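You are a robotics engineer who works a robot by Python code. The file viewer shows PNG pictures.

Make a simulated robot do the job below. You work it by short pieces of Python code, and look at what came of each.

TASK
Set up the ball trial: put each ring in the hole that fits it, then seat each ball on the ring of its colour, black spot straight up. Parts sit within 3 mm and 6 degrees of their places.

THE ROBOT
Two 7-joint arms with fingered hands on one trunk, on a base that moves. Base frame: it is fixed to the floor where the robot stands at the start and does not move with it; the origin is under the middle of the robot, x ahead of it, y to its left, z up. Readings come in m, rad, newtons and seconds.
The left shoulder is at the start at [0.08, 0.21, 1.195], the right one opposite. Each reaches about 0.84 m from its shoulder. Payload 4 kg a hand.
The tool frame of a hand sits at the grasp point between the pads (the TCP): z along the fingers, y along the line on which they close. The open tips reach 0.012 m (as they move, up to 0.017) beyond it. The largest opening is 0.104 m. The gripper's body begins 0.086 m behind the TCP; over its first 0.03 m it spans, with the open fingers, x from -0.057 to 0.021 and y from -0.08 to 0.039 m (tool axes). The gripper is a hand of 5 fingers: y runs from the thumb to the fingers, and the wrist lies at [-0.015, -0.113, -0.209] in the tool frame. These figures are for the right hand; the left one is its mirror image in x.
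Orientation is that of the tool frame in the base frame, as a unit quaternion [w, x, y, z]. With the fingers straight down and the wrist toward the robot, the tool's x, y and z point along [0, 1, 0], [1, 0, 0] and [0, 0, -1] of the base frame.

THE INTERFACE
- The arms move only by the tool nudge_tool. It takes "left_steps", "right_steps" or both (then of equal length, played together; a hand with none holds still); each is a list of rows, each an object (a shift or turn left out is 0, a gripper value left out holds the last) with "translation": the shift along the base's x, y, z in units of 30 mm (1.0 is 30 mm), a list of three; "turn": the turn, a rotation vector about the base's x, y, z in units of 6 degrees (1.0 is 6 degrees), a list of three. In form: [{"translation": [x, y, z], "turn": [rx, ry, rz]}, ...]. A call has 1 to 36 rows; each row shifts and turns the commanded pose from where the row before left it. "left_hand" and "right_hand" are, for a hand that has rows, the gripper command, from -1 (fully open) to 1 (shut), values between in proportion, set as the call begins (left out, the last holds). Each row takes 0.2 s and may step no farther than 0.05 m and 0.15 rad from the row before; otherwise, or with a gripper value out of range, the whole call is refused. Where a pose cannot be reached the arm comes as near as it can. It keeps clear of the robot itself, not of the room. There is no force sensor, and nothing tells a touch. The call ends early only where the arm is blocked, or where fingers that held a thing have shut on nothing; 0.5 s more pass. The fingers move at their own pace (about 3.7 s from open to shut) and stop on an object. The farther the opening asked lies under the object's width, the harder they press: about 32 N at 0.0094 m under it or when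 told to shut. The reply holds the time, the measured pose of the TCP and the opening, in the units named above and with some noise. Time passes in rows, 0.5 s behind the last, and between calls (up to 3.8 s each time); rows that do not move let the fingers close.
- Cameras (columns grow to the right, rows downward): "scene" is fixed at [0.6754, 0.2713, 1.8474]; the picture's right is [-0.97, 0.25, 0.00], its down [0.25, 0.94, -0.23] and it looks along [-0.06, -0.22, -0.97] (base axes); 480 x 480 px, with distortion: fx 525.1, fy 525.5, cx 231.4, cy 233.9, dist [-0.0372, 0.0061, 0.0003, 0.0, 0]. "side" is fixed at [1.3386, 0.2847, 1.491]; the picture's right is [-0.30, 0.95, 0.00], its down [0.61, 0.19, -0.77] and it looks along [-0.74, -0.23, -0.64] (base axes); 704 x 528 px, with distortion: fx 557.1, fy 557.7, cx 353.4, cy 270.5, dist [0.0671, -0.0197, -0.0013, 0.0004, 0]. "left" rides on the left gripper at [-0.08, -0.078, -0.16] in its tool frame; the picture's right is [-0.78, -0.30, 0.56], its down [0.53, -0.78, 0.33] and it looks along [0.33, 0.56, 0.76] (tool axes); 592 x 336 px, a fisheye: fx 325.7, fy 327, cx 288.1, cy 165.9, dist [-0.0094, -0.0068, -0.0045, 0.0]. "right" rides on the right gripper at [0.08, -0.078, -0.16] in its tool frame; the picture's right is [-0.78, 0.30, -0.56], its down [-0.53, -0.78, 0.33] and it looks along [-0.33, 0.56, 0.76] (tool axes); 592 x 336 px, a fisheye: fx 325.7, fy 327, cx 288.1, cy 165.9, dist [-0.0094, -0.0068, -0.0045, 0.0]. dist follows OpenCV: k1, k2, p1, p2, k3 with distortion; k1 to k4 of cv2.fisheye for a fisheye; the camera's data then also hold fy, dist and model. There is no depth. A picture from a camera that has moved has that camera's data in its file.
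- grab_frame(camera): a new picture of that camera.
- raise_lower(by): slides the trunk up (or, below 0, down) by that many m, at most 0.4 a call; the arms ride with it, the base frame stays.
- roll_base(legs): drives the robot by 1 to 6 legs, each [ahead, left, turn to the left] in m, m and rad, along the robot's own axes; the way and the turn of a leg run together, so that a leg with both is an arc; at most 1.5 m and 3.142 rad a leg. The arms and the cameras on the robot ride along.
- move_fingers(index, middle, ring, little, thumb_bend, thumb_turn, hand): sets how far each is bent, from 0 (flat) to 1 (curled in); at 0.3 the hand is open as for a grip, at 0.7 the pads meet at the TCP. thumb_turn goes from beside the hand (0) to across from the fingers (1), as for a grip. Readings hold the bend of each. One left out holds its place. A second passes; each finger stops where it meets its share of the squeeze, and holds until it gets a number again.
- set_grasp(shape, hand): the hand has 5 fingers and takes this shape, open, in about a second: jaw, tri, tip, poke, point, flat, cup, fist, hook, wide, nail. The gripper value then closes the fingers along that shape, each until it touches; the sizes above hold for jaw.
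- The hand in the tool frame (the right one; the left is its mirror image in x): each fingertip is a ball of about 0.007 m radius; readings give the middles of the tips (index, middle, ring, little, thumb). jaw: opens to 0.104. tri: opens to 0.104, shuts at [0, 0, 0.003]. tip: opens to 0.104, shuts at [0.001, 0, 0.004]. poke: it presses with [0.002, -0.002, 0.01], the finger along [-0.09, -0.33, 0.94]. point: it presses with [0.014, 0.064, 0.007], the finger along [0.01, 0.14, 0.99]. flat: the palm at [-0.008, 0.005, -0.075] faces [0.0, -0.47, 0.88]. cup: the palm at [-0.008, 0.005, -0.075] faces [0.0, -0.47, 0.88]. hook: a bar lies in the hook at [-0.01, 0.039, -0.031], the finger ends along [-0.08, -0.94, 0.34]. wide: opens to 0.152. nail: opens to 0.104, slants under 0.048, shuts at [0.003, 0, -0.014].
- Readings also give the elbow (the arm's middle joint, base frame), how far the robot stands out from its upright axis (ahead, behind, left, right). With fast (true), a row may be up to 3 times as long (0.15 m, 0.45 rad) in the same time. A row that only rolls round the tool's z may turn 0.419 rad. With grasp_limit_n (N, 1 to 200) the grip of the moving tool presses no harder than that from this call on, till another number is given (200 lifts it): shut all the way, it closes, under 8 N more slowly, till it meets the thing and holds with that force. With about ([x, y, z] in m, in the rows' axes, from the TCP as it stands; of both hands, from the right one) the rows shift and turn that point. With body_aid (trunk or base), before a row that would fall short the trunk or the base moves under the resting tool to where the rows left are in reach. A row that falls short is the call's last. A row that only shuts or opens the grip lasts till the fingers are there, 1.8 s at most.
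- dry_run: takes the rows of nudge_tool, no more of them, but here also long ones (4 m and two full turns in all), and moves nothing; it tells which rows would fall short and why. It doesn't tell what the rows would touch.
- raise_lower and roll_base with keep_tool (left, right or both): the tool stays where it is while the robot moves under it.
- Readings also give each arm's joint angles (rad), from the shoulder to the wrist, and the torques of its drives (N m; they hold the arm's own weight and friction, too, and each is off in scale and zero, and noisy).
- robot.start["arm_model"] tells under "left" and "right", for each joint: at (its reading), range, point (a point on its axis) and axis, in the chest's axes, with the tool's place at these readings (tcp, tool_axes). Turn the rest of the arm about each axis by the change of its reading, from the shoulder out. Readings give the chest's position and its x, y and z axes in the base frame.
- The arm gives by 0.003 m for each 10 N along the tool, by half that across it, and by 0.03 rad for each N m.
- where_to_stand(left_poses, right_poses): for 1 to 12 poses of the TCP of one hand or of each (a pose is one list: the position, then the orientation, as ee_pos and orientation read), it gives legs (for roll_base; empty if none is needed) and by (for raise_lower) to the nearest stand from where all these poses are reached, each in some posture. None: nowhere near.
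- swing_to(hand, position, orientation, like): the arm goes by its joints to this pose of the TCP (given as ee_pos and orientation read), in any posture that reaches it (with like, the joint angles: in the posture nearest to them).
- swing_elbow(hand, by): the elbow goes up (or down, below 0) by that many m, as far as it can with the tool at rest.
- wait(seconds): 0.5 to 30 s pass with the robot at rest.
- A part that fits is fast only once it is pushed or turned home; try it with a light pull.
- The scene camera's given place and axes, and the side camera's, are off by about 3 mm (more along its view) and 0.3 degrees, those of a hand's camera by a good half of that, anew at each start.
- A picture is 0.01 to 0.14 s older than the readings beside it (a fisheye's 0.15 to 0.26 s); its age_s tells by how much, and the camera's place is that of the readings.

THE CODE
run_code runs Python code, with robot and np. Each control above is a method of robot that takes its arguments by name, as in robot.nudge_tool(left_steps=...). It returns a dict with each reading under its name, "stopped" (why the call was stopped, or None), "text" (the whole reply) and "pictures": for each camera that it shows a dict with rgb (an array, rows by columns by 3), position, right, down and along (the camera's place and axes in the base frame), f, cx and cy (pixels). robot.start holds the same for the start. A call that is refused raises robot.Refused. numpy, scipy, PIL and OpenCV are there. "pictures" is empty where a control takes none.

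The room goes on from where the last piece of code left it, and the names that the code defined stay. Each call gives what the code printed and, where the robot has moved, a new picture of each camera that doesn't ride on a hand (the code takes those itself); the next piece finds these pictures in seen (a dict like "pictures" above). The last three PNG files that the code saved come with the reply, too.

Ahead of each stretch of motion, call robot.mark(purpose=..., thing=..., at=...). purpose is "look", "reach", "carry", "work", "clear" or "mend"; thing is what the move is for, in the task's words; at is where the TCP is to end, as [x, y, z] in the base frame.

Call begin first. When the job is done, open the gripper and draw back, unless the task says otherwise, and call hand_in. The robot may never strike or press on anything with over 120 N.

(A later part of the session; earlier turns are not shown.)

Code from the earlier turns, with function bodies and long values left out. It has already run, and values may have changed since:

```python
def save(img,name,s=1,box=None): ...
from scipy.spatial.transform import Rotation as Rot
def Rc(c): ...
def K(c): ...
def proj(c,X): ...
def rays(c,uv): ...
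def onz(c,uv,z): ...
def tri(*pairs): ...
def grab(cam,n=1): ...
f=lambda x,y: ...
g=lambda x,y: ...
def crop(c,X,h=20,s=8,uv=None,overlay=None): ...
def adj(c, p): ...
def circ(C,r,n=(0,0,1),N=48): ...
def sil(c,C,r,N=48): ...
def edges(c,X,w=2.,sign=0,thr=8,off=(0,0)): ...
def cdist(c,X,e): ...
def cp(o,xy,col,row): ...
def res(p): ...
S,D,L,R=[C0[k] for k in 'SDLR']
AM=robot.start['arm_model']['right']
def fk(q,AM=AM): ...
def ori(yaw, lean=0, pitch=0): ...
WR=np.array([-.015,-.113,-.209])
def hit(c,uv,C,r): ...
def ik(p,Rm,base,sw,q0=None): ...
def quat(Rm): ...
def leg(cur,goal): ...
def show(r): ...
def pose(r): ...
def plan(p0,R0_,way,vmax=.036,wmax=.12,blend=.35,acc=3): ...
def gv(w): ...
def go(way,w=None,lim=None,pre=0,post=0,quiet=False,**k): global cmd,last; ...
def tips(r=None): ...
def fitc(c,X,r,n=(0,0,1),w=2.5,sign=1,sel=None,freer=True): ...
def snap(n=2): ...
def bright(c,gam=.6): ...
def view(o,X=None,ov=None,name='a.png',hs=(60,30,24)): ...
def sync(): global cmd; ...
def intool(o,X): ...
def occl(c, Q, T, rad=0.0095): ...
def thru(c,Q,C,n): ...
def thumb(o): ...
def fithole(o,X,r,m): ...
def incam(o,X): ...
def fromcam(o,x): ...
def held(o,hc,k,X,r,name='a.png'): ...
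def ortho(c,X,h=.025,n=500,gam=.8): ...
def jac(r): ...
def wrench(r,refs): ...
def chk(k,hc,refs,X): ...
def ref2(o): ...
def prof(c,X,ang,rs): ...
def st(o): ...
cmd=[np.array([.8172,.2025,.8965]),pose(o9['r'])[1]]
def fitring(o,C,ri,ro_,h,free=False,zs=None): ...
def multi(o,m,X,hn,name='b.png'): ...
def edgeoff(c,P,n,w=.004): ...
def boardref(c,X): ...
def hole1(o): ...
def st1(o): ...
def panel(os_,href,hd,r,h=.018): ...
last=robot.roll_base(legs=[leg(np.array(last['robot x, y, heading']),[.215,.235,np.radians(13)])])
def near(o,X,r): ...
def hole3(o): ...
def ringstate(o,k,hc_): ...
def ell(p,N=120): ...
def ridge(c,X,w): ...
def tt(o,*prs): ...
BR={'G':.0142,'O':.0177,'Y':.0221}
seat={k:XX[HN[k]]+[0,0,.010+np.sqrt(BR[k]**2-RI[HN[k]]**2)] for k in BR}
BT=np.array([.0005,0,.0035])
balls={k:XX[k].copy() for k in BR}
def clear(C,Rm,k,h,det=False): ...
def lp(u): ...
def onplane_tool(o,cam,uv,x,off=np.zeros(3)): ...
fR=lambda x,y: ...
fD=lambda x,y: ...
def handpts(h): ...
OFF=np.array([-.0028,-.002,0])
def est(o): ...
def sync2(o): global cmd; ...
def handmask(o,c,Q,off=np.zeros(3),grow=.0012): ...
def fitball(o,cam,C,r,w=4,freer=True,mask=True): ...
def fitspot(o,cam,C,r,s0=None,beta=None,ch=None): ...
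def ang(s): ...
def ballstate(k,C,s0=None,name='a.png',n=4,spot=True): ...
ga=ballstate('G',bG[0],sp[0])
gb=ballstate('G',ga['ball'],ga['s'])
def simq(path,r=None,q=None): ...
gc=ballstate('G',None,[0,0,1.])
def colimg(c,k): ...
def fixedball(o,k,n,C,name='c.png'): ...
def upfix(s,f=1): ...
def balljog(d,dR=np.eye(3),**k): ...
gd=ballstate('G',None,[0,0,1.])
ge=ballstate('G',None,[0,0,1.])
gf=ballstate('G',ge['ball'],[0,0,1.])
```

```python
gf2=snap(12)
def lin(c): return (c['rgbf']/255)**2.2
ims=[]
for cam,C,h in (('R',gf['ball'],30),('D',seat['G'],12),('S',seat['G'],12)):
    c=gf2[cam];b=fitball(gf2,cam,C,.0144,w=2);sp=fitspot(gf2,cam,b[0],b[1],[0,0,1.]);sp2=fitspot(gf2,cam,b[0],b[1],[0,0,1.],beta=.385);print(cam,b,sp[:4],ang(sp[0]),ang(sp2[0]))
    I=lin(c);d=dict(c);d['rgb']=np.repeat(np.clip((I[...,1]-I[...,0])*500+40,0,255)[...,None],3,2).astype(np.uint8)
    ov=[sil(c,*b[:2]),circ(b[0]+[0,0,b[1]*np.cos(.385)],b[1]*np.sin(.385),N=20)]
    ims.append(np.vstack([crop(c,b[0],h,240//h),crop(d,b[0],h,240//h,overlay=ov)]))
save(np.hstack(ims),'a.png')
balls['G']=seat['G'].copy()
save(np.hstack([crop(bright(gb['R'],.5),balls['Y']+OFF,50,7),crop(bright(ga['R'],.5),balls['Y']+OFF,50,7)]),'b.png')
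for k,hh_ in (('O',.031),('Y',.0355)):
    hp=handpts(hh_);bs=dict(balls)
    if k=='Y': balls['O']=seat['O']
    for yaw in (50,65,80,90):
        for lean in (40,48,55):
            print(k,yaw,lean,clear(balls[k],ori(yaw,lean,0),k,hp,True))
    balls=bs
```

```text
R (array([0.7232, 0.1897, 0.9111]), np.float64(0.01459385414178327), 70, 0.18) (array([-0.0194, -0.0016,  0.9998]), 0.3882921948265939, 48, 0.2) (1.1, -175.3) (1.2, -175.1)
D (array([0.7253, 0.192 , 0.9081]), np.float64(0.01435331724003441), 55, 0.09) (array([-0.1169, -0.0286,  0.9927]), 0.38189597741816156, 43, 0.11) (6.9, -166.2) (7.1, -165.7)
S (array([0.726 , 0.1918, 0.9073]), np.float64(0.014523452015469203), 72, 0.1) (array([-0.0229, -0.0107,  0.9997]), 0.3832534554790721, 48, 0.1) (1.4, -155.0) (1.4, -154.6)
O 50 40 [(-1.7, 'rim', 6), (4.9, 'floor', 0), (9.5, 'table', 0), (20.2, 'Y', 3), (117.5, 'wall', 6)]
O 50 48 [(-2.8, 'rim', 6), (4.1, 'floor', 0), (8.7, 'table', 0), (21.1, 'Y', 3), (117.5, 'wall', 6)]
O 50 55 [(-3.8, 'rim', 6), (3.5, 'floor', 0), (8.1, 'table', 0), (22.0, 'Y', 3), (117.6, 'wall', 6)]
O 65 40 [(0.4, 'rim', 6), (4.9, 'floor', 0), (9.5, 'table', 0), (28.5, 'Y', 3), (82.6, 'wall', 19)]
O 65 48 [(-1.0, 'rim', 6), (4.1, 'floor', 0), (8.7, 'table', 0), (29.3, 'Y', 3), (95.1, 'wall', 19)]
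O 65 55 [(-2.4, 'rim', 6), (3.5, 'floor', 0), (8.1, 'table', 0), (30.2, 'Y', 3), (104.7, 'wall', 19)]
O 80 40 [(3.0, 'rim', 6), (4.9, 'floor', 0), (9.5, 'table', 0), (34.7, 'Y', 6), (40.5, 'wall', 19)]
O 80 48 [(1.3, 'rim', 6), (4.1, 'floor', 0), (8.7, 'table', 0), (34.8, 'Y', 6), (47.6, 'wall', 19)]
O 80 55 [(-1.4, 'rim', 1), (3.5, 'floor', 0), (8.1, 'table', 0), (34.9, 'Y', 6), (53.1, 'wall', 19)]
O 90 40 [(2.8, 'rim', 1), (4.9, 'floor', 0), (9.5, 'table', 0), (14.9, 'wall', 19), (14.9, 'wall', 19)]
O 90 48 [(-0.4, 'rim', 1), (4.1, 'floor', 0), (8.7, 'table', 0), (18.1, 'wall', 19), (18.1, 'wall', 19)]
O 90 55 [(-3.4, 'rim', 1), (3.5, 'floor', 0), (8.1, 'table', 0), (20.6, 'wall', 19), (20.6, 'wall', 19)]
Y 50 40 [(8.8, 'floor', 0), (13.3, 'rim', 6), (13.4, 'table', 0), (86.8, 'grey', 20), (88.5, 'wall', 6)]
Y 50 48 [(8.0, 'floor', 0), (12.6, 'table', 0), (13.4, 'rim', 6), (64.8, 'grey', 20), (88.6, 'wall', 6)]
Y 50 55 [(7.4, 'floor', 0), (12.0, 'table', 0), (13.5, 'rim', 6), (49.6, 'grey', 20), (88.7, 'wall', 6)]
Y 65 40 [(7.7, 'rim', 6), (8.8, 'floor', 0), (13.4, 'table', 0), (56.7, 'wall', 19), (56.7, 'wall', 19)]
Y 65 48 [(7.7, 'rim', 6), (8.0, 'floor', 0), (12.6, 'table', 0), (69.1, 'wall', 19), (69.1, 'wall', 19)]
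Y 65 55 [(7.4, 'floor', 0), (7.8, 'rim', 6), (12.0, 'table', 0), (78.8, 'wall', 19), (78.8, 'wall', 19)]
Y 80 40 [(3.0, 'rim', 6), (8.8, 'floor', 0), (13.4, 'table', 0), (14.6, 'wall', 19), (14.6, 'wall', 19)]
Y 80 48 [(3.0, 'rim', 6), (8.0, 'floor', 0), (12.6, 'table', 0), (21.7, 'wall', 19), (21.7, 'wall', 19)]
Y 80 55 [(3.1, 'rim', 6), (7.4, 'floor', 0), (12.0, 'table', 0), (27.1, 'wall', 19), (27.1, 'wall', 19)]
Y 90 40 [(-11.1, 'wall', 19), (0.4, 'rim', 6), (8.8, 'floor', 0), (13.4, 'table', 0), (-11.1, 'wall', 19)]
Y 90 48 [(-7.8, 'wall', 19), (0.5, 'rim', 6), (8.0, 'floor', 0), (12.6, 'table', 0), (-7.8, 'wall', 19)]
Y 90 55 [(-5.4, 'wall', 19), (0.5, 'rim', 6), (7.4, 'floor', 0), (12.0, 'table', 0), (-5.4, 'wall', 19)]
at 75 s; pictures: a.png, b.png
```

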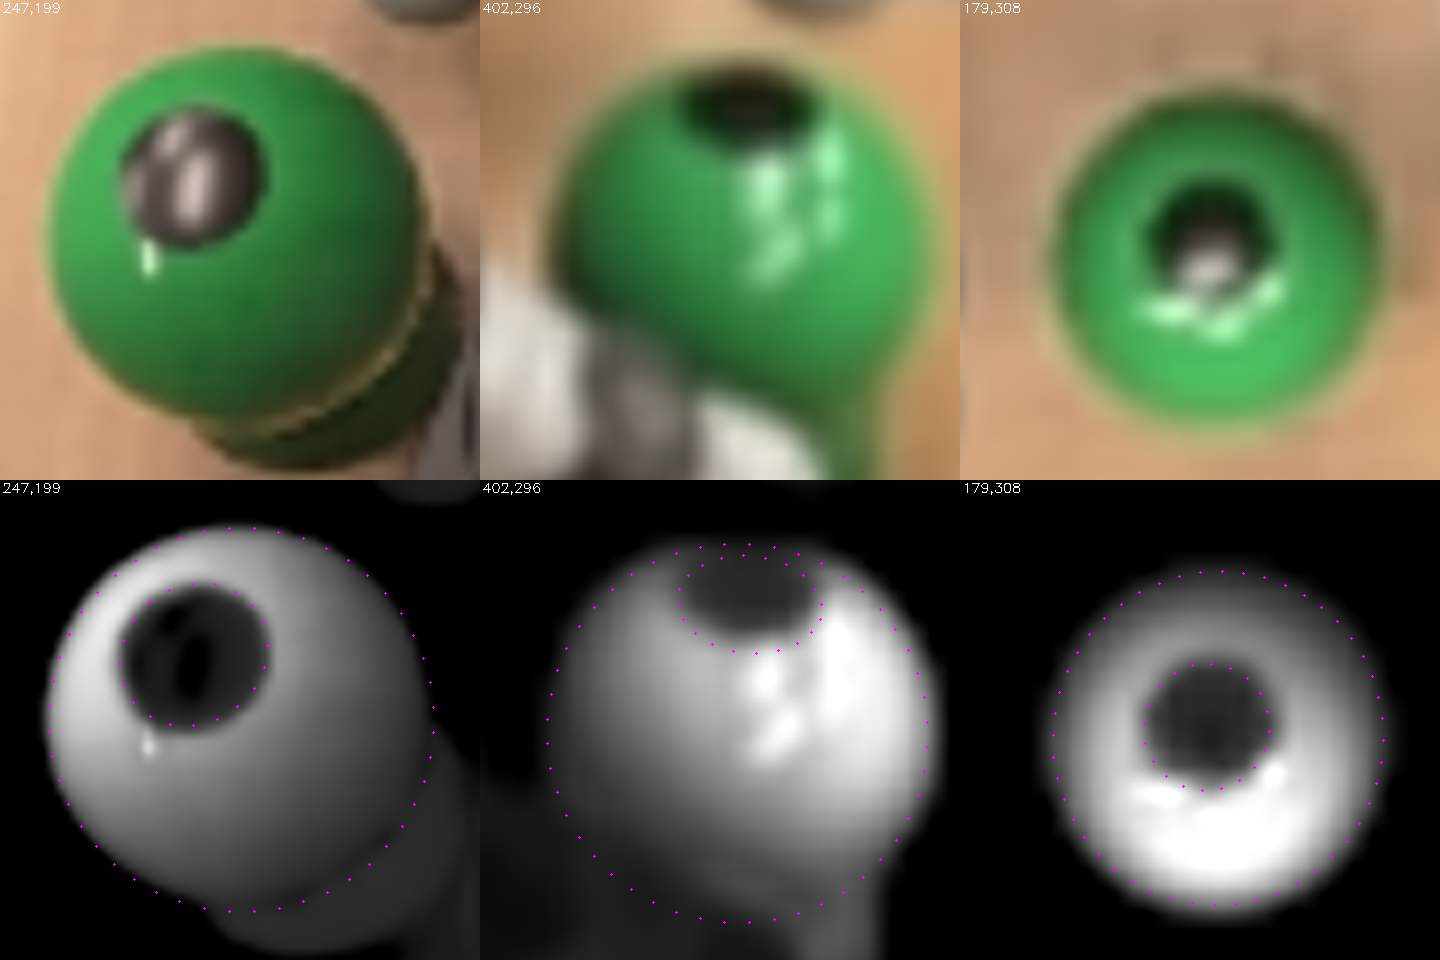

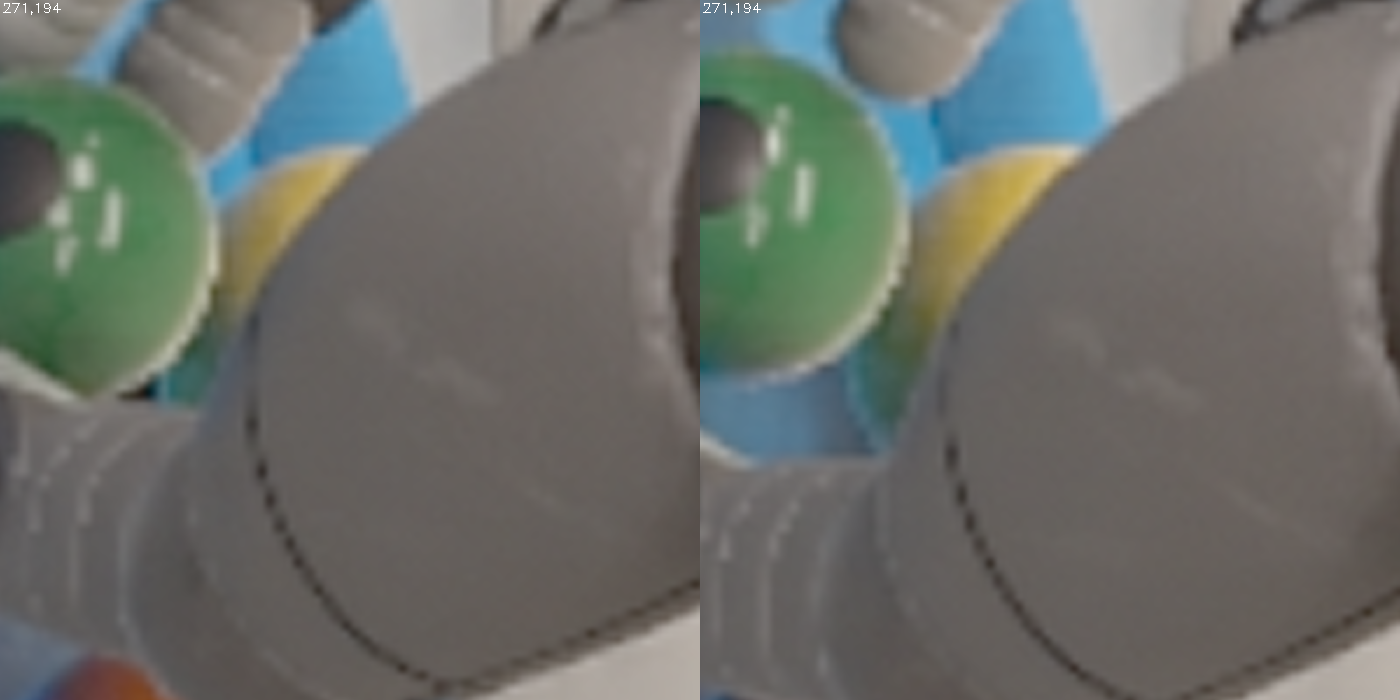

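```python
hq={'O':handpts(.0235),'Y':handpts(.028)};hp={'O':handpts(.030),'Y':handpts(.0355)}
for k in 'OY':
    for pit in (-15,-8,0,8,15): print(k,pit,[(l,min(clear(seat[k],ori(8,l,pit),k,h[k]) for h in (hp,hq))) for l in (-65,-60,-55,-50,-45,50,55,60,65,70)])
sync2(gf)
for yaw,lean,pit in ((78,45,2),(70,42,4)):
    RO_=ori(yaw,lean,pit);TO=balls['O']+OFF-RO_@BT
    way=[(cmd[0]+[0,-.022,.045],cmd[1]),(TO+[-.01,.005,.085],RO_),(TO+[-.008,0,.04],RO_)]
    rows,path=plan(*cmd,way,vmax=.028,wmax=.135,blend=.5);Q=simq(path)
    print(len(rows),[clear(p+Rm@BT-OFF,Rm,'',hp['O']) for p,Rm in path],clear(balls['O'],RO_,'O',hp['O'],True));print(np.round(Q[::3],2),np.round(Q[-1],2))
    print(robot.dry_run(right_steps=rows+[{'translation':[.25,0,-1.3]}])['text'][:600])
```

```text
O -15 [(-65, 3.1), (-60, 3.1), (-55, 3.2), (-50, 3.2), (-45, 3.3), (50, 3.9), (55, 3.9), (60, 3.9), (65, 3.8), (70, -7.6)]
O -8 [(-65, 3.9), (-60, 5.5), (-55, 5.6), (-50, 5.7), (-45, 5.7), (50, 6.3), (55, 6.3), (60, 6.3), (65, 6.3), (70, 2.3)]
O 0 [(-65, 1.3), (-60, 4.0), (-55, 4.4), (-50, 4.7), (-45, 5.2), (50, 5.0), (55, 4.7), (60, 4.4), (65, 4.2), (70, 4.0)]
O 8 [(-65, -1.1), (-60, 1.6), (-55, 1.9), (-50, 2.2), (-45, 2.6), (50, 2.5), (55, 2.1), (60, 1.8), (65, 1.6), (70, 1.4)]
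O 15 [(-65, -2.9), (-60, -0.2), (-55, 0.0), (-50, 0.3), (-45, 0.7), (50, 0.4), (55, 0.1), (60, -0.1), (65, -0.3), (70, -0.5)]
Y -15 [(-65, 5.8), (-60, 6.2), (-55, 6.3), (-50, 6.3), (-45, 6.4), (50, 7.0), (55, 7.0), (60, 7.0), (65, 6.9), (70, -3.8)]
Y -8 [(-65, 4.8), (-60, 8.9), (-55, 9.2), (-50, 9.3), (-45, 9.3), (50, 9.9), (55, 9.9), (60, 9.9), (65, 9.9), (70, 6.1)]
Y 0 [(-65, 4.2), (-60, 7.7), (-55, 8.0), (-50, 8.4), (-45, 8.9), (50, 8.9), (55, 8.5), (60, 8.2), (65, 7.9), (70, 7.7)]
Y 8 [(-65, 2.7), (-60, 4.4), (-55, 4.7), (-50, 5.1), (-45, 5.6), (50, 5.5), (55, 5.2), (60, 4.8), (65, 4.6), (70, 4.4)]
Y 15 [(-65, 0.9), (-60, 1.7), (-55, 2.0), (-50, 2.4), (-45, 2.8), (50, 2.7), (55, 2.4), (60, 2.1), (65, 1.8), (70, 1.6)]
22 [8.5, 14.9, 28.9, 43.8, 50.3, 60.5, 69.4, 70.1, 69.1, 70.3, 75.3, 84.2, 83.8, 76.2, 71.8, 69.4, 64.6, 63.6, 55.4, 36.5, 24.4, 20.6] [(3.0, 'rim', 1), (3.4, 'floor', 0), (8.0, 'table', 0), (35.3, 'Y', 6), (56.3, 'wall', 19)]
[[-0.8   0.85  1.79  1.79  0.08 -1.65 -0.49  0.44  0.26  1.06]
 [-0.66  0.86  1.63  1.84  0.04 -1.79 -0.51  0.47  0.24  1.06]
 [-0.49  0.8   1.41  1.77  0.09 -1.8  -0.8   0.49  0.2   1.04]
 [-0.33  0.76  1.24  1.7   0.14 -1.79 -1.13  0.5   0.17  1.03]
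 [-0.19  0.72  1.11  1.64  0.21 -1.75 -1.49  0.51  0.14  1.02]
 [-0.05  0.7   1.    1.58  0.29 -1.71 -1.88  0.51  0.12  1.01]
 [ 0.09  0.68  0.93  1.48  0.38 -1.66 -2.29  0.52  0.09  1.01]
 [ 0.1   0.63  0.95  1.4   0.42 -1.57 -2.38  0.5   0.09  1.  ]] [ 0.1   0.63  0.95  1.4   0.42 -1.57 -2.38  0.5   0.09  1.  ]
every row is in reach
right fingertips at the last pose, as now bent (base frame): [[0.86, -0.027, 0.865], [0.873, -0.029, 0.878], [0.835, -0.058, 0.932], [0.839, -0.059, 0.946], [0.853, -0.088, 0.874]]
22 [8.4, 14.6, 27.9, 43.4, 50.0, 60.0, 69.7, 71.5, 70.6, 71.6, 76.2, 83.2, 83.2, 78.9, 74.3, 72.3, 67.2, 65.7, 53.1, 34.5, 22.9, 19.2] [(2.7, 'floor', 0), (3.6, 'rim', 6), (7.3, 'table', 0), (31.1, 'Y', 3), (81.6, 'wall', 19)]
[[-0.8   0.85  1.79  1.79  0.08 -1.65 -0.49  0.44  0.26  1.06]
 [-0.67  0.87  1.63  1.84  0.03 -1.79 -0.5   0.47  0.24  1.06]
 [-0.49  0.81  1.4   1.77  0.04 -1.8  -0.76  0.49  0.21  1.04]
 [-0.34  0.77  1.22  1.71  0.07 -1.78 -1.06  0.5   0.18  1.03]
 [-0.21  0.74  1.08  1.66  0.12 -1.73 -1.39  0.51  0.15  1.02]
 [-0.09  0.7   0.98  1.61  0.19 -1.66 -1.76  0.51  0.12  1.01]
 [ 0.02  0.66  0.92  1.54  0.28 -1.57 -2.13  0.51  0.1   1.01]
 [ 0.02  0.61  0.94  1.46  0.33 -1.48 -2.21  0.5   0.1   1.  ]] [ 0.02  0.61  0.94  1.46  0.33 -1.48 -2.21  0.5   0.1   1.  ]
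every row is in reach
right fingertips at the last pose, as now bent (base frame): [[0.864, -0.027, 0.864], [0.877, -0.031, 0.876], [0.839, -0.054, 0.933], [0.843, -0.055, 0.946], [0.849, -0.087, 0.875]]
at 75 s; pictures: scene, side
```

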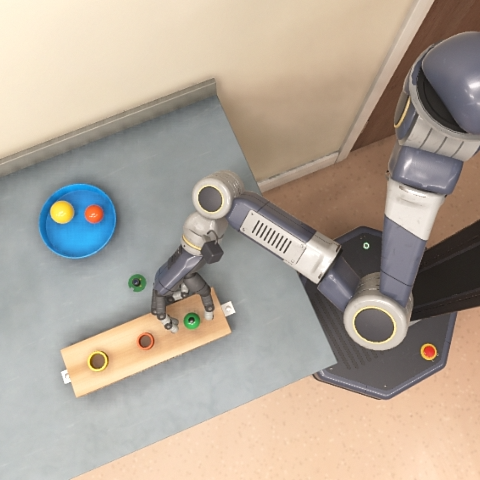

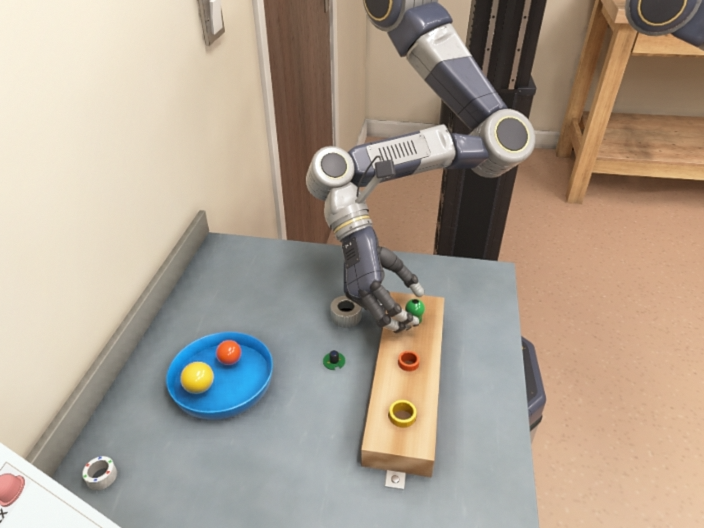

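```python
RO_=ori(76,45,3);TO=balls['O']+OFF-RO_@BT
robot.mark(purpose='reach',thing='orange ball',at=TO.tolist())
way=[(cmd[0]+[0,-.022,.045],cmd[1]),(TO+[-.01,.005,.085],RO_),(TO+[-.008,0,.04],RO_)]
go(way,vmax=.028,wmax=.135,blend=.5,post=1)
oa=ballstate('O',balls['O']+OFF,spot=False);save(bright(oa['R'],.7)['rgb'],'b.png',2)
for k in 'OY': print(k,[(cam,np.round((fitball(oa,cam,balls[k]+(OFF if cam=='R' else 0),BR[k],w=3)[0]-balls[k])*1e3,1)) for cam in 'RSD'])
save(crop(bright(oa['R'],.5),(balls['O']+balls['Y'])/2,60,7),'c.png')
```

```text
rows 23 err mm [-0.1 -0.1  1.4] deg [ 0.01  0.23 -0.06]
stopped None t 80.0
  right_ee_pos [0.8495, -0.0572, 0.9161]
  right_orientation [0.375, 0.103, 0.919, -0.071]
  right_gripper_width 0.0455
  right_bend [0.51, 0.51, 0.95, 0.96, 0.54, 1.0]
  right_fingertips [[0.0092, 0.0311, 0.0038], [-0.009, 0.0306, 0.004], [-0.0248, -0.0074, -0.0547], [-0.038, -0.008, -0.0619], [0.0003, -0.0313, 0.0031]]
  right_joint angles [0.084, 0.607, 0.935, 1.435, 0.415, -1.545, -2.339]
  right_joint torques [-0.84, 10.04, -1.94, 5.04, 1.06, 0.15, 0.06]
  right_elbow [0.4999, 0.088, 0.9977]
  robot x, y, heading [0.2126, 0.2395, 0.226]
  chest position [0.2179, 0.2386, 1.2492]
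tcp [ 0.8493 -0.0578  0.9157] ball (array([ 0.8601, -0.059 ,  0.8724]), np.float64(0.01764780974051218), 67, 0.21) in tool mm [22.8  3.8 38.3] width 0.0455 [[0.0092, 0.0311, 0.0038], [-0.009, 0.0306, 0.004], [0.0003, -0.0313, 0.0031]] tq [-0.84, 10.04, -1.94, 5.04, 1.06, 0.15, 0.06]
O [('R', array([-2.3, -3.2,  0.5])), ('S', array([0., 0., 0.])), ('D', array([ 0.2, -0.1, -0.1]))]
Y [('R', array([-2.8, -3. , -0.1])), ('S', array([-0.1,  0.3, -0.1])), ('D', array([ 0.1,  0.1, -0.1]))]
at 80 s; pictures: scene, side, a.png, b.png, c.png
```

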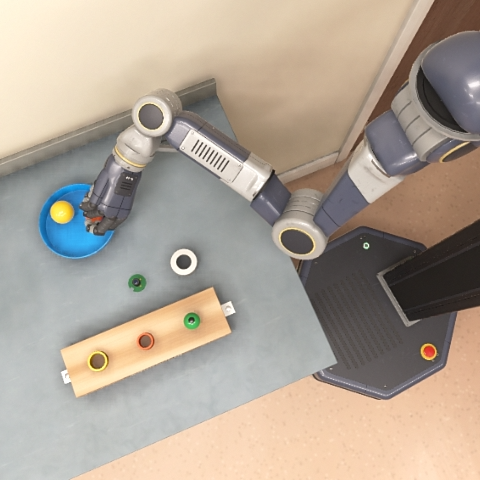

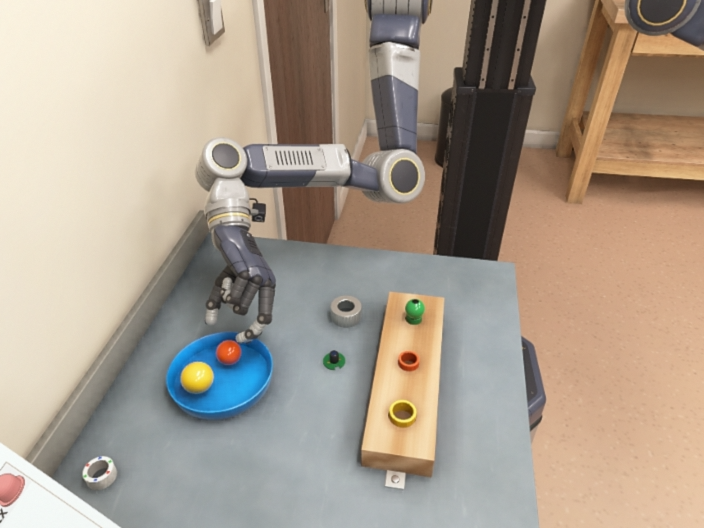

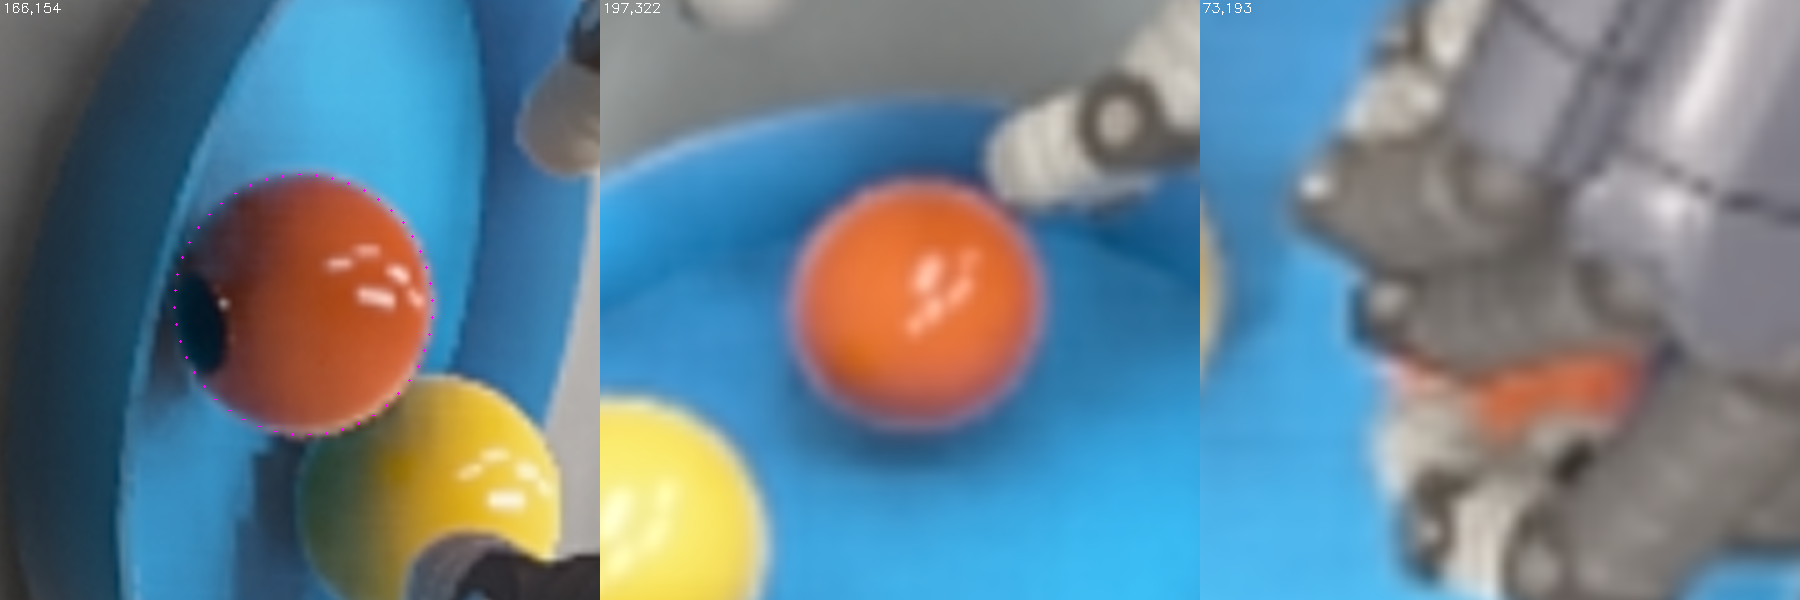

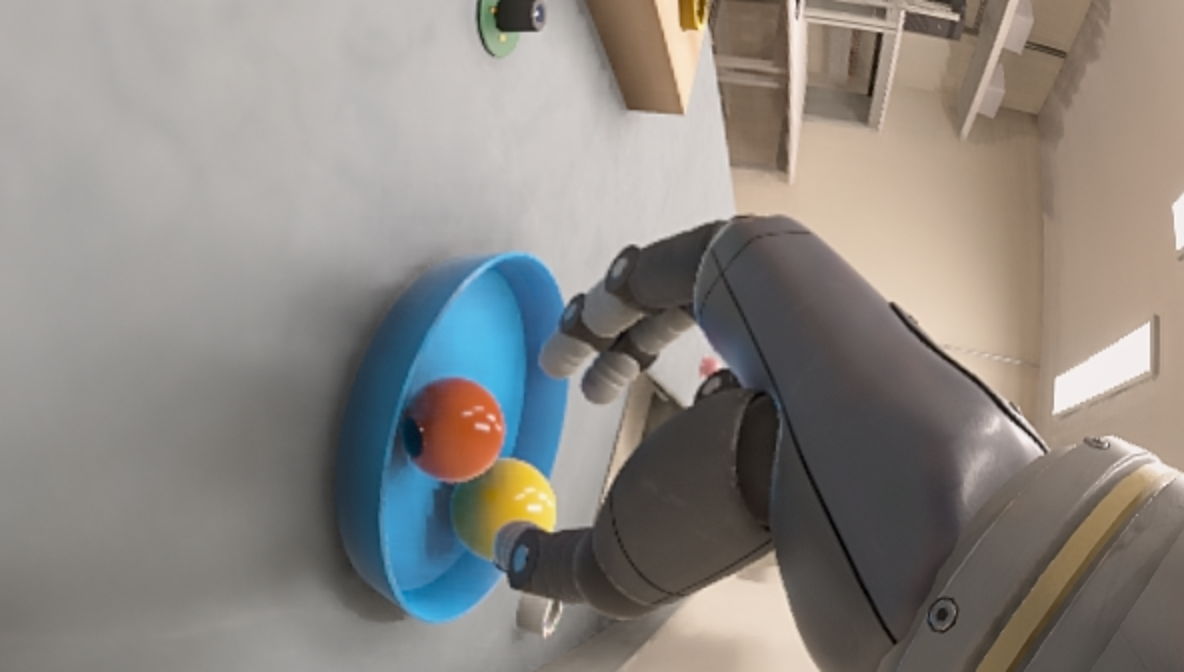

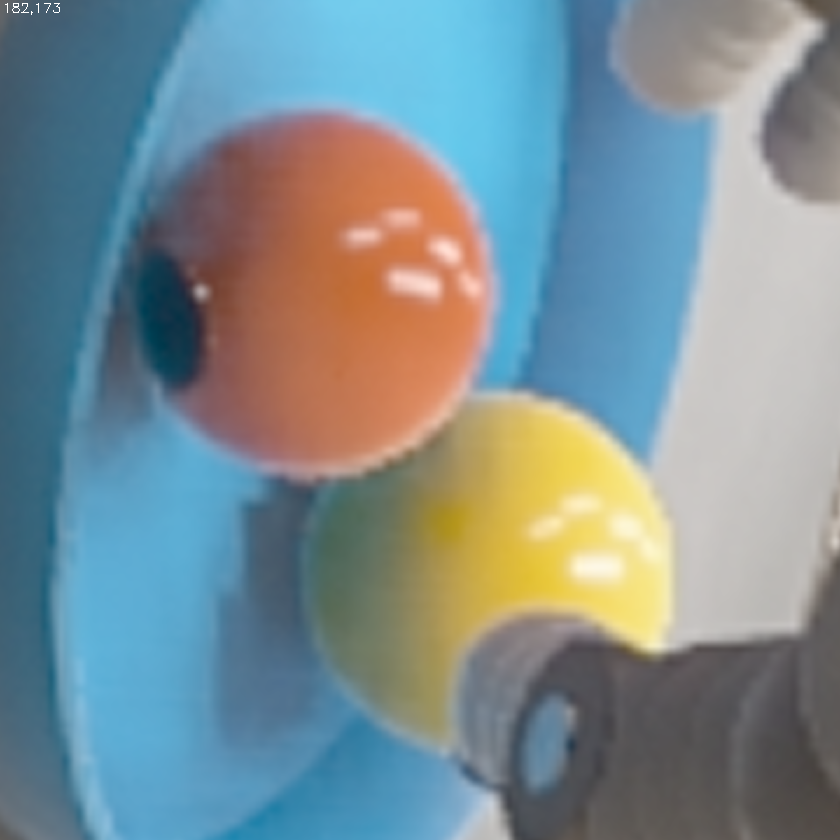

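```python
DEL=.06
o=oa;b=fitball(o,'R',oa['ball'],BR['O']);s0=hit(o['R'],[(182+172/7,173+318/7)],b[0],b[1])[0][0]
sp=fitspot(o,'R',b[0],b[1]*(1+DEL),s0);print(sp[:4],ang(sp[0]),ang(s0));sO=sp[0]
save(crop(bright(o['R'],.5),b[0],35,10,overlay=[sp[4],sil(o['R'],*b[:2])]),'a.png')
out=[]
for yaw in range(76,106,3):
  for lean in range(45,64,3):
    for pit in range(-9,22,3):
        R1_=ori(yaw,lean,pit);l2,p2=lp(R1_.T@sO);d=clear(balls['O'],R1_,'O',hp['O'],True);b_=min(clear(seat['O'],ori(8,l2,p2),'O',h['O']) for h in (hp,hq))
        out.append((min(d[0][0],b_,d[-1][0]-15),yaw,lean,pit,round(l2),round(p2),b_,d[0],d[-1]))
for x in sorted(out)[::-1][:8]: print(x)
```

```text
(array([-0.7735, -0.507 , -0.3804]), 0.3982392469915974, 24, 0.2) (112.4, -146.8) (105.0, -150.3)
(-5.2, 91, 63, -3, -51, 31, -5.1, (-5.2, 'rim', 1), (14.0, 'wall', 19))
(-5.5, 94, 54, 3, -63, 26, -4.6, (-5.5, 'rim', 1), (15.4, 'wall', 19))
(-5.5, 94, 51, 3, -66, 26, -5.5, (-4.0, 'rim', 1), (15.3, 'wall', 19))
(-5.8, 91, 60, 0, -56, 30, -5.5, (-5.8, 'rim', 1), (18.8, 'wall', 19))
(-5.9, 91, 60, -3, -54, 31, -5.9, (-3.9, 'rim', 1), (12.7, 'wall', 19))
(-6.1, 94, 51, 6, -67, 24, -6.1, (-6.1, 'rim', 1), (23.4, 'wall', 19))
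(-6.2, 91, 57, 3, -60, 28, -5.7, (-6.2, 'rim', 1), (24.8, 'wall', 19))
(-6.2, 91, 57, 0, -59, 30, -6.2, (-4.4, 'rim', 1), (18.0, 'wall', 19))
at 80 s; pictures: a.png
```

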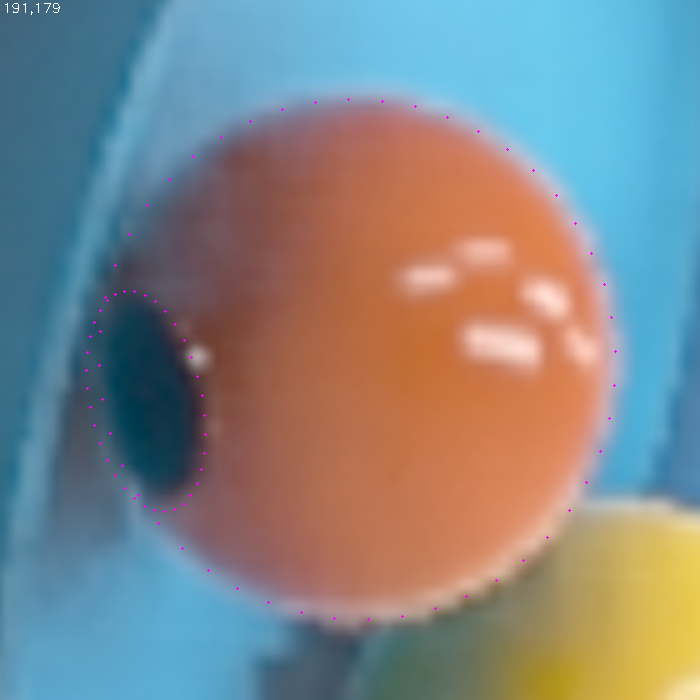

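```python
BT=np.array([0,-.0006,.0038])
sync2(oa);RO_=ori(76,43,2);TO=oa['ball']-RO_@BT
go([(TO+[-.002,0,.016],RO_),(TO+[0,0,.0002],RO_)],vmax=.01,acc=2,post=1,quiet=True)
ob=ballstate('O',oa['ball'],spot=False);print(wrench(last,[oa['r']]))
p,Rm=est(ob);T=p+np.array(last['right_fingertips'])[[0,1,4]]@Rm.T
save(crop(bright(ob['D']),balls['O'],35,12,overlay=[sil(D,t-OFF,.007) for t in T]+[sil(D,p+Rm@BT-OFF,.0177)]),'b.png')
```

```text
rows 8 err mm [-1.  -0.3 -0.2] deg [-0.17 -0.27 -0.05]
tcp [ 0.8566 -0.0576  0.8751] ball (array([ 0.8594, -0.0576,  0.871 ]), np.float64(0.01778945692294518), 58, 0.19) in tool mm [0.7 0.8 4.8] width 0.0455 [[0.0092, 0.0311, 0.0038], [-0.009, 0.0306, 0.004], [0.0003, -0.0313, 0.0031]] tq [-1.43, 9.59, -1.37, 5.43, 1.2, 0.2, 0.0]
[-0.0251 -0.0888 -0.3246  0.0124  0.0721 -0.0033]
at 82 s; pictures: scene, side, a.png, b.png
```

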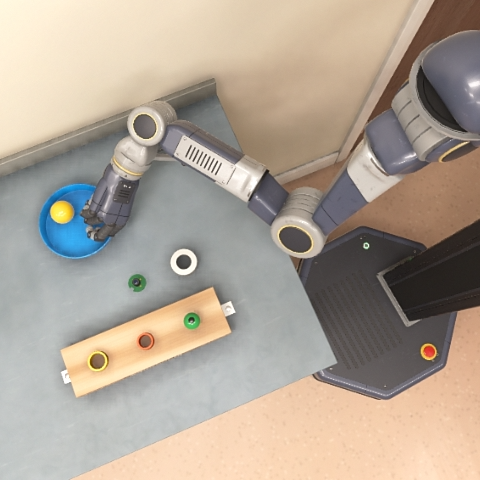

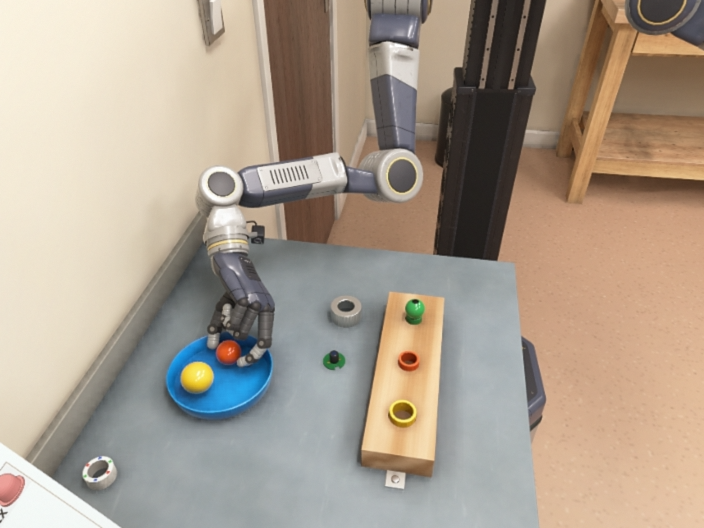

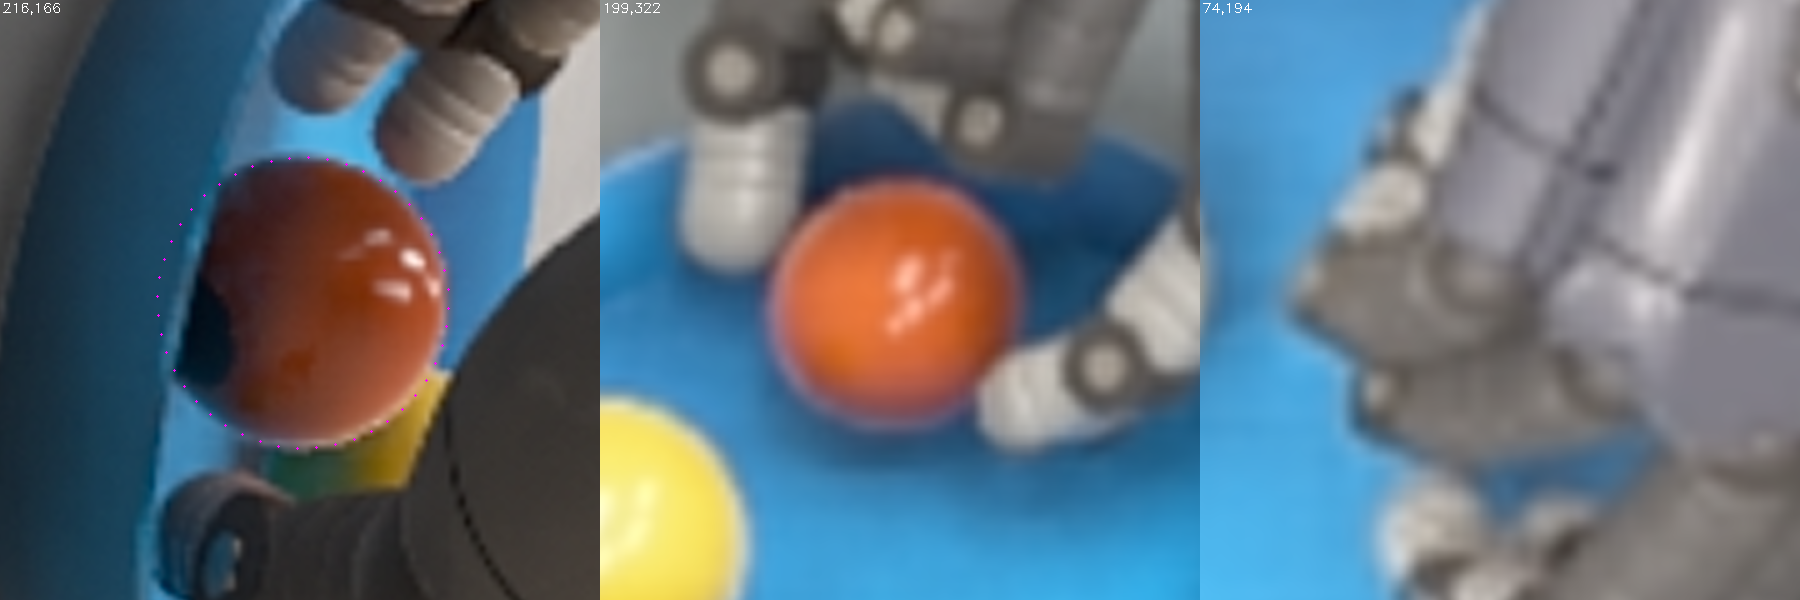

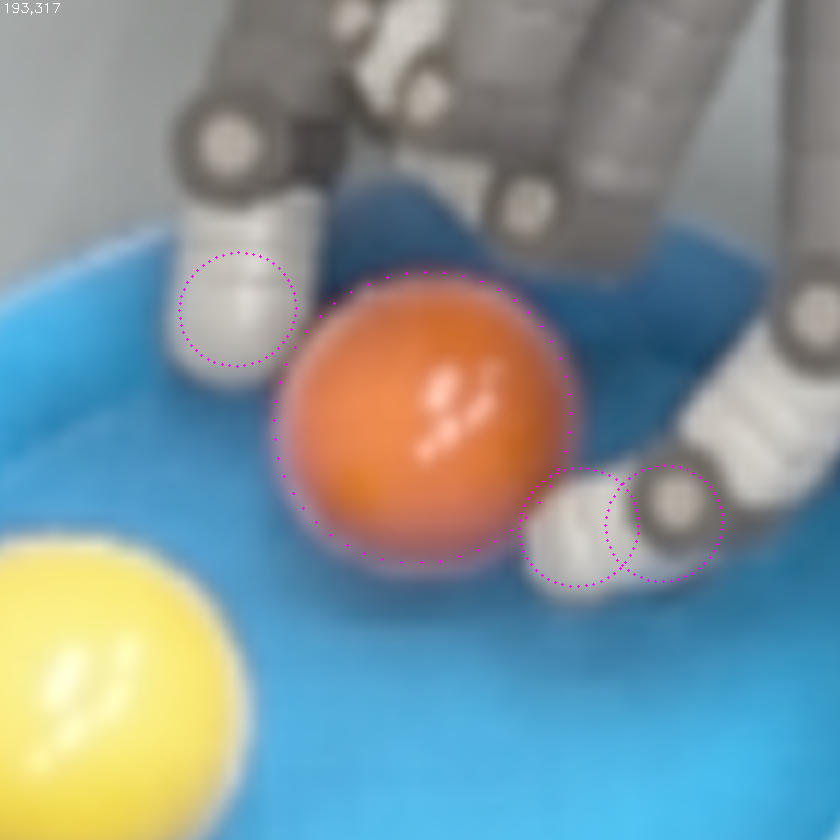

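```python
go([],w=0,lim=7,post=1,quiet=True)
oc=ballstate('O',ob['ball'],spot=False);sync2(oc)
sO=np.array([-.80,-.50,-.33]);sO/=np.linalg.norm(sO);st_=cmd[1].T@sO;print(st_)
def rdist(A,B): return np.degrees(np.linalg.norm(Rot.from_matrix(A@B.T).as_rotvec()))
SH=np.array(last['chest position'])+np.array(last['chest axes']).T@np.array(AM['point'][1])
def kin(C,Rm,sw=-35):
    w=C+Rm@(WR-BT);d=np.linalg.norm(w-SH);u=(w-SH)/d;dn=np.array([0,0,-1.])+u*u[2];dn/=np.linalg.norm(dn);out=np.cross(dn,u)
    e=(SH+w)/2+np.sqrt(max(.09-d*d/4,0))*(np.cos(np.radians(sw))*dn+np.sin(np.radians(sw))*out);fa=(w-e)/np.linalg.norm(w-e)
    return d,np.arccos(fa@(Rm@[0,.605,.796]))
def okk(C,Rm): d,a=kin(C,Rm);return d<.565 and a<1.85
def twostep(k,st_,Rnow,leans=range(-55,46,5),maxl=(55,-52)):
    out=[]
    for y1_ in range(-30,91,10):
      for l1 in leans:
        for p1 in (-8,0,5):
            A=ori(y1_,l1,p1)
            if not okk(seat[k],A): continue
            s=A@st_;t,az=ang(s);y2_=(az-90+180)%360-180
            for l2 in range(0,maxl[0]+1,5):
                B=ori(y2_,l2,0);l3=l2-t
                if l3<maxl[1] or not okk(seat[k],B) or abs(y2_-20)>80: continue
                for dy in (0,-15,-30,-45,-60,15):
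                    Cc=ori(y2_+dy,l3,0)
                    if okk(seat[k],Cc): out.append((round(.7*rdist(Rnow,A)+rdist(A,B)+rdist(B,Cc)),(y1_,l1,p1),(round(y2_),l2,0),(round(y2_+dy),round(l3),0),t));break
    return sorted(out)
for x in twostep('O',st_,cmd[1])[:25]: print(x,[clear(seat['O'],ori(*y),'O',hp['O'],True)[0] for y in x[1:4]],np.round([kin(seat['O'],ori(*y)) for y in x[1:4]],2).tolist())
```

```text
rows 1 err mm [-1.1 -0.1  0.1] deg [-0.17 -0.27 -0.05]
tcp [ 0.8565 -0.0574  0.8754] ball (array([ 0.8597, -0.0571,  0.8721]), np.float64(0.01787907144539808), 42, 0.23) in tool mm [0.1 1.2 4.4] width 0.0303 [[0.0094, 0.0207, 0.0037], [-0.0078, 0.0219, 0.0035], [0.0001, -0.0243, 0.0027]] tq [-0.99, 9.68, -1.52, 5.34, 1.11, 0.16, 0.01]
[ 0.72   -0.6672 -0.191 ]
(172, (50, 10, 5), (92, 35, 0), (47, -48, 0), 83.1) [(12.5, 'board', 0), (11.6, 'board', 0), (8.5, 'board', 12)] [[0.43, 1.52], [0.4, 1.58], [0.56, 1.78]]
(173, (50, 15, 5), (92, 40, 0), (47, -47, 0), 86.8) [(11.7, 'board', 0), (11.0, 'board', 0), (9.6, 'board', 12)] [[0.42, 1.45], [0.39, 1.51], [0.56, 1.78]]
(174, (50, 20, 5), (92, 45, 0), (47, -46, 0), 90.5) [(11.0, 'board', 0), (10.4, 'board', 0), (10.3, 'board', 3)] [[0.41, 1.38], [0.39, 1.44], [0.56, 1.79]]
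(175, (30, -5, 5), (72, 20, 0), (42, -52, 0), 71.9) [(13.2, 'h2', 3), (12.8, 'h2', 6), (4.2, 'board', 12)] [[0.43, 1.54], [0.41, 1.55], [0.56, 1.77]]
(175, (30, 0, 5), (72, 25, 0), (42, -51, 0), 75.6) [(13.7, 'h2', 0), (12.8, 'h2', 6), (5.3, 'board', 12)] [[0.43, 1.5], [0.4, 1.48], [0.56, 1.77]]
(175, (40, 10, 5), (82, 40, 0), (52, -43, 0), 83.1) [(12.5, 'board', 0), (11.0, 'board', 0), (10.6, 'board', 3)] [[0.42, 1.45], [0.38, 1.36], [0.56, 1.79]]
(175, (50, -5, 5), (92, 25, 0), (48, -47, 0), 71.9) [(13.2, 'h2', 3), (12.8, 'h2', 6), (9.6, 'board', 12)] [[0.46, 1.67], [0.43, 1.71], [0.56, 1.78]]
(175, (50, 0, 5), (92, 30, 0), (47, -46, 0), 75.6) [(13.7, 'h2', 3), (12.2, 'board', 0), (10.3, 'board', 3)] [[0.45, 1.63], [0.41, 1.65], [0.56, 1.79]]
(175, (50, 5, 5), (92, 35, 0), (47, -44, 0), 79.3) [(13.2, 'h2', 0), (11.6, 'board', 0), (10.5, 'board', 3)] [[0.44, 1.58], [0.4, 1.58], [0.55, 1.79]]
(175, (50, 10, 5), (92, 40, 0), (47, -43, 0), 83.1) [(12.5, 'board', 0), (11.0, 'board', 0), (10.6, 'board', 3)] [[0.43, 1.52], [0.39, 1.51], [0.55, 1.79]]
(175, (50, 25, 5), (93, 50, 0), (48, -44, 0), 94.2) [(10.3, 'board', 0), (9.9, 'board', 0), (10.5, 'board', 3)] [[0.4, 1.3], [0.38, 1.39], [0.55, 1.79]]
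(176, (30, 5, 5), (72, 30, 0), (42, -49, 0), 79.3) [(13.2, 'h2', 0), (12.2, 'board', 0), (7.4, 'board', 12)] [[0.42, 1.45], [0.39, 1.4], [0.55, 1.77]]
(176, (40, -5, 5), (82, 20, 0), (38, -52, 0), 71.9) [(13.2, 'h2', 3), (12.8, 'h2', 6), (4.3, 'board', 12)] [[0.45, 1.61], [0.43, 1.66], [0.54, 1.76]]
(176, (40, -5, 5), (82, 30, 0), (52, -42, 0), 71.9) [(13.2, 'h2', 3), (12.2, 'board', 0), (10.7, 'board', 3)] [[0.45, 1.61], [0.4, 1.52], [0.56, 1.8]]
(176, (40, 0, 5), (82, 25, 0), (37, -51, 0), 75.6) [(13.7, 'h2', 0), (12.8, 'h2', 6), (5.4, 'board', 12)] [[0.44, 1.56], [0.41, 1.59], [0.54, 1.76]]
(176, (40, 0, 5), (82, 35, 0), (52, -41, 0), 75.6) [(13.7, 'h2', 0), (11.6, 'board', 0), (10.9, 'board', 3)] [[0.44, 1.56], [0.39, 1.44], [0.56, 1.8]]
(176, (40, 5, 5), (82, 30, 0), (37, -49, 0), 79.3) [(13.2, 'h2', 0), (12.2, 'board', 0), (7.6, 'board', 12)] [[0.43, 1.51], [0.4, 1.52], [0.53, 1.76]]
(176, (40, 15, 5), (82, 35, 0), (37, -52, 0), 86.8) [(11.7, 'board', 0), (11.6, 'board', 0), (4.4, 'board', 12)] [[0.42, 1.39], [0.39, 1.44], [0.54, 1.76]]
(176, (40, 15, 5), (82, 45, 0), (52, -42, 0), 86.8) [(11.7, 'board', 0), (10.4, 'board', 0), (10.7, 'board', 3)] [[0.42, 1.39], [0.37, 1.27], [0.56, 1.8]]
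(176, (50, 5, 0), (92, 35, 0), (47, -48, 0), 82.7) [(12.9, 'h2', 6), (11.6, 'board', 0), (8.5, 'board', 12)] [[0.43, 1.55], [0.4, 1.58], [0.56, 1.78]]
(176, (50, 10, 0), (92, 40, 0), (47, -46, 0), 86.4) [(12.9, 'h2', 6), (11.0, 'board', 0), (10.3, 'board', 3)] [[0.41, 1.48], [0.39, 1.51], [0.56, 1.79]]
(176, (50, 10, 5), (92, 50, 0), (62, -33, 0), 83.1) [(12.5, 'board', 0), (9.9, 'board', 0), (11.8, 'board', 3)] [[0.43, 1.52], [0.38, 1.37], [0.56, 1.82]]
(176, (50, 15, 5), (92, 45, 0), (47, -42, 0), 86.8) [(11.7, 'board', 0), (10.4, 'board', 0), (10.7, 'board', 3)] [[0.42, 1.45], [0.39, 1.44], [0.55, 1.79]]
(176, (50, 25, 0), (92, 50, 0), (47, -48, 0), 97.5) [(12.8, 'h2', 6), (9.9, 'board', 0), (8.5, 'board', 12)] [[0.39, 1.25], [0.38, 1.37], [0.56, 1.78]]
(177, (30, -10, 5), (73, 20, 0), (43, -48, 0), 68.3) [(12.5, 'board', 3), (12.8, 'h2', 6), (8.5, 'board', 12)] [[0.44, 1.58], [0.41, 1.56], [0.55, 1.78]]
at 83 s; pictures: scene, side, a.png
```

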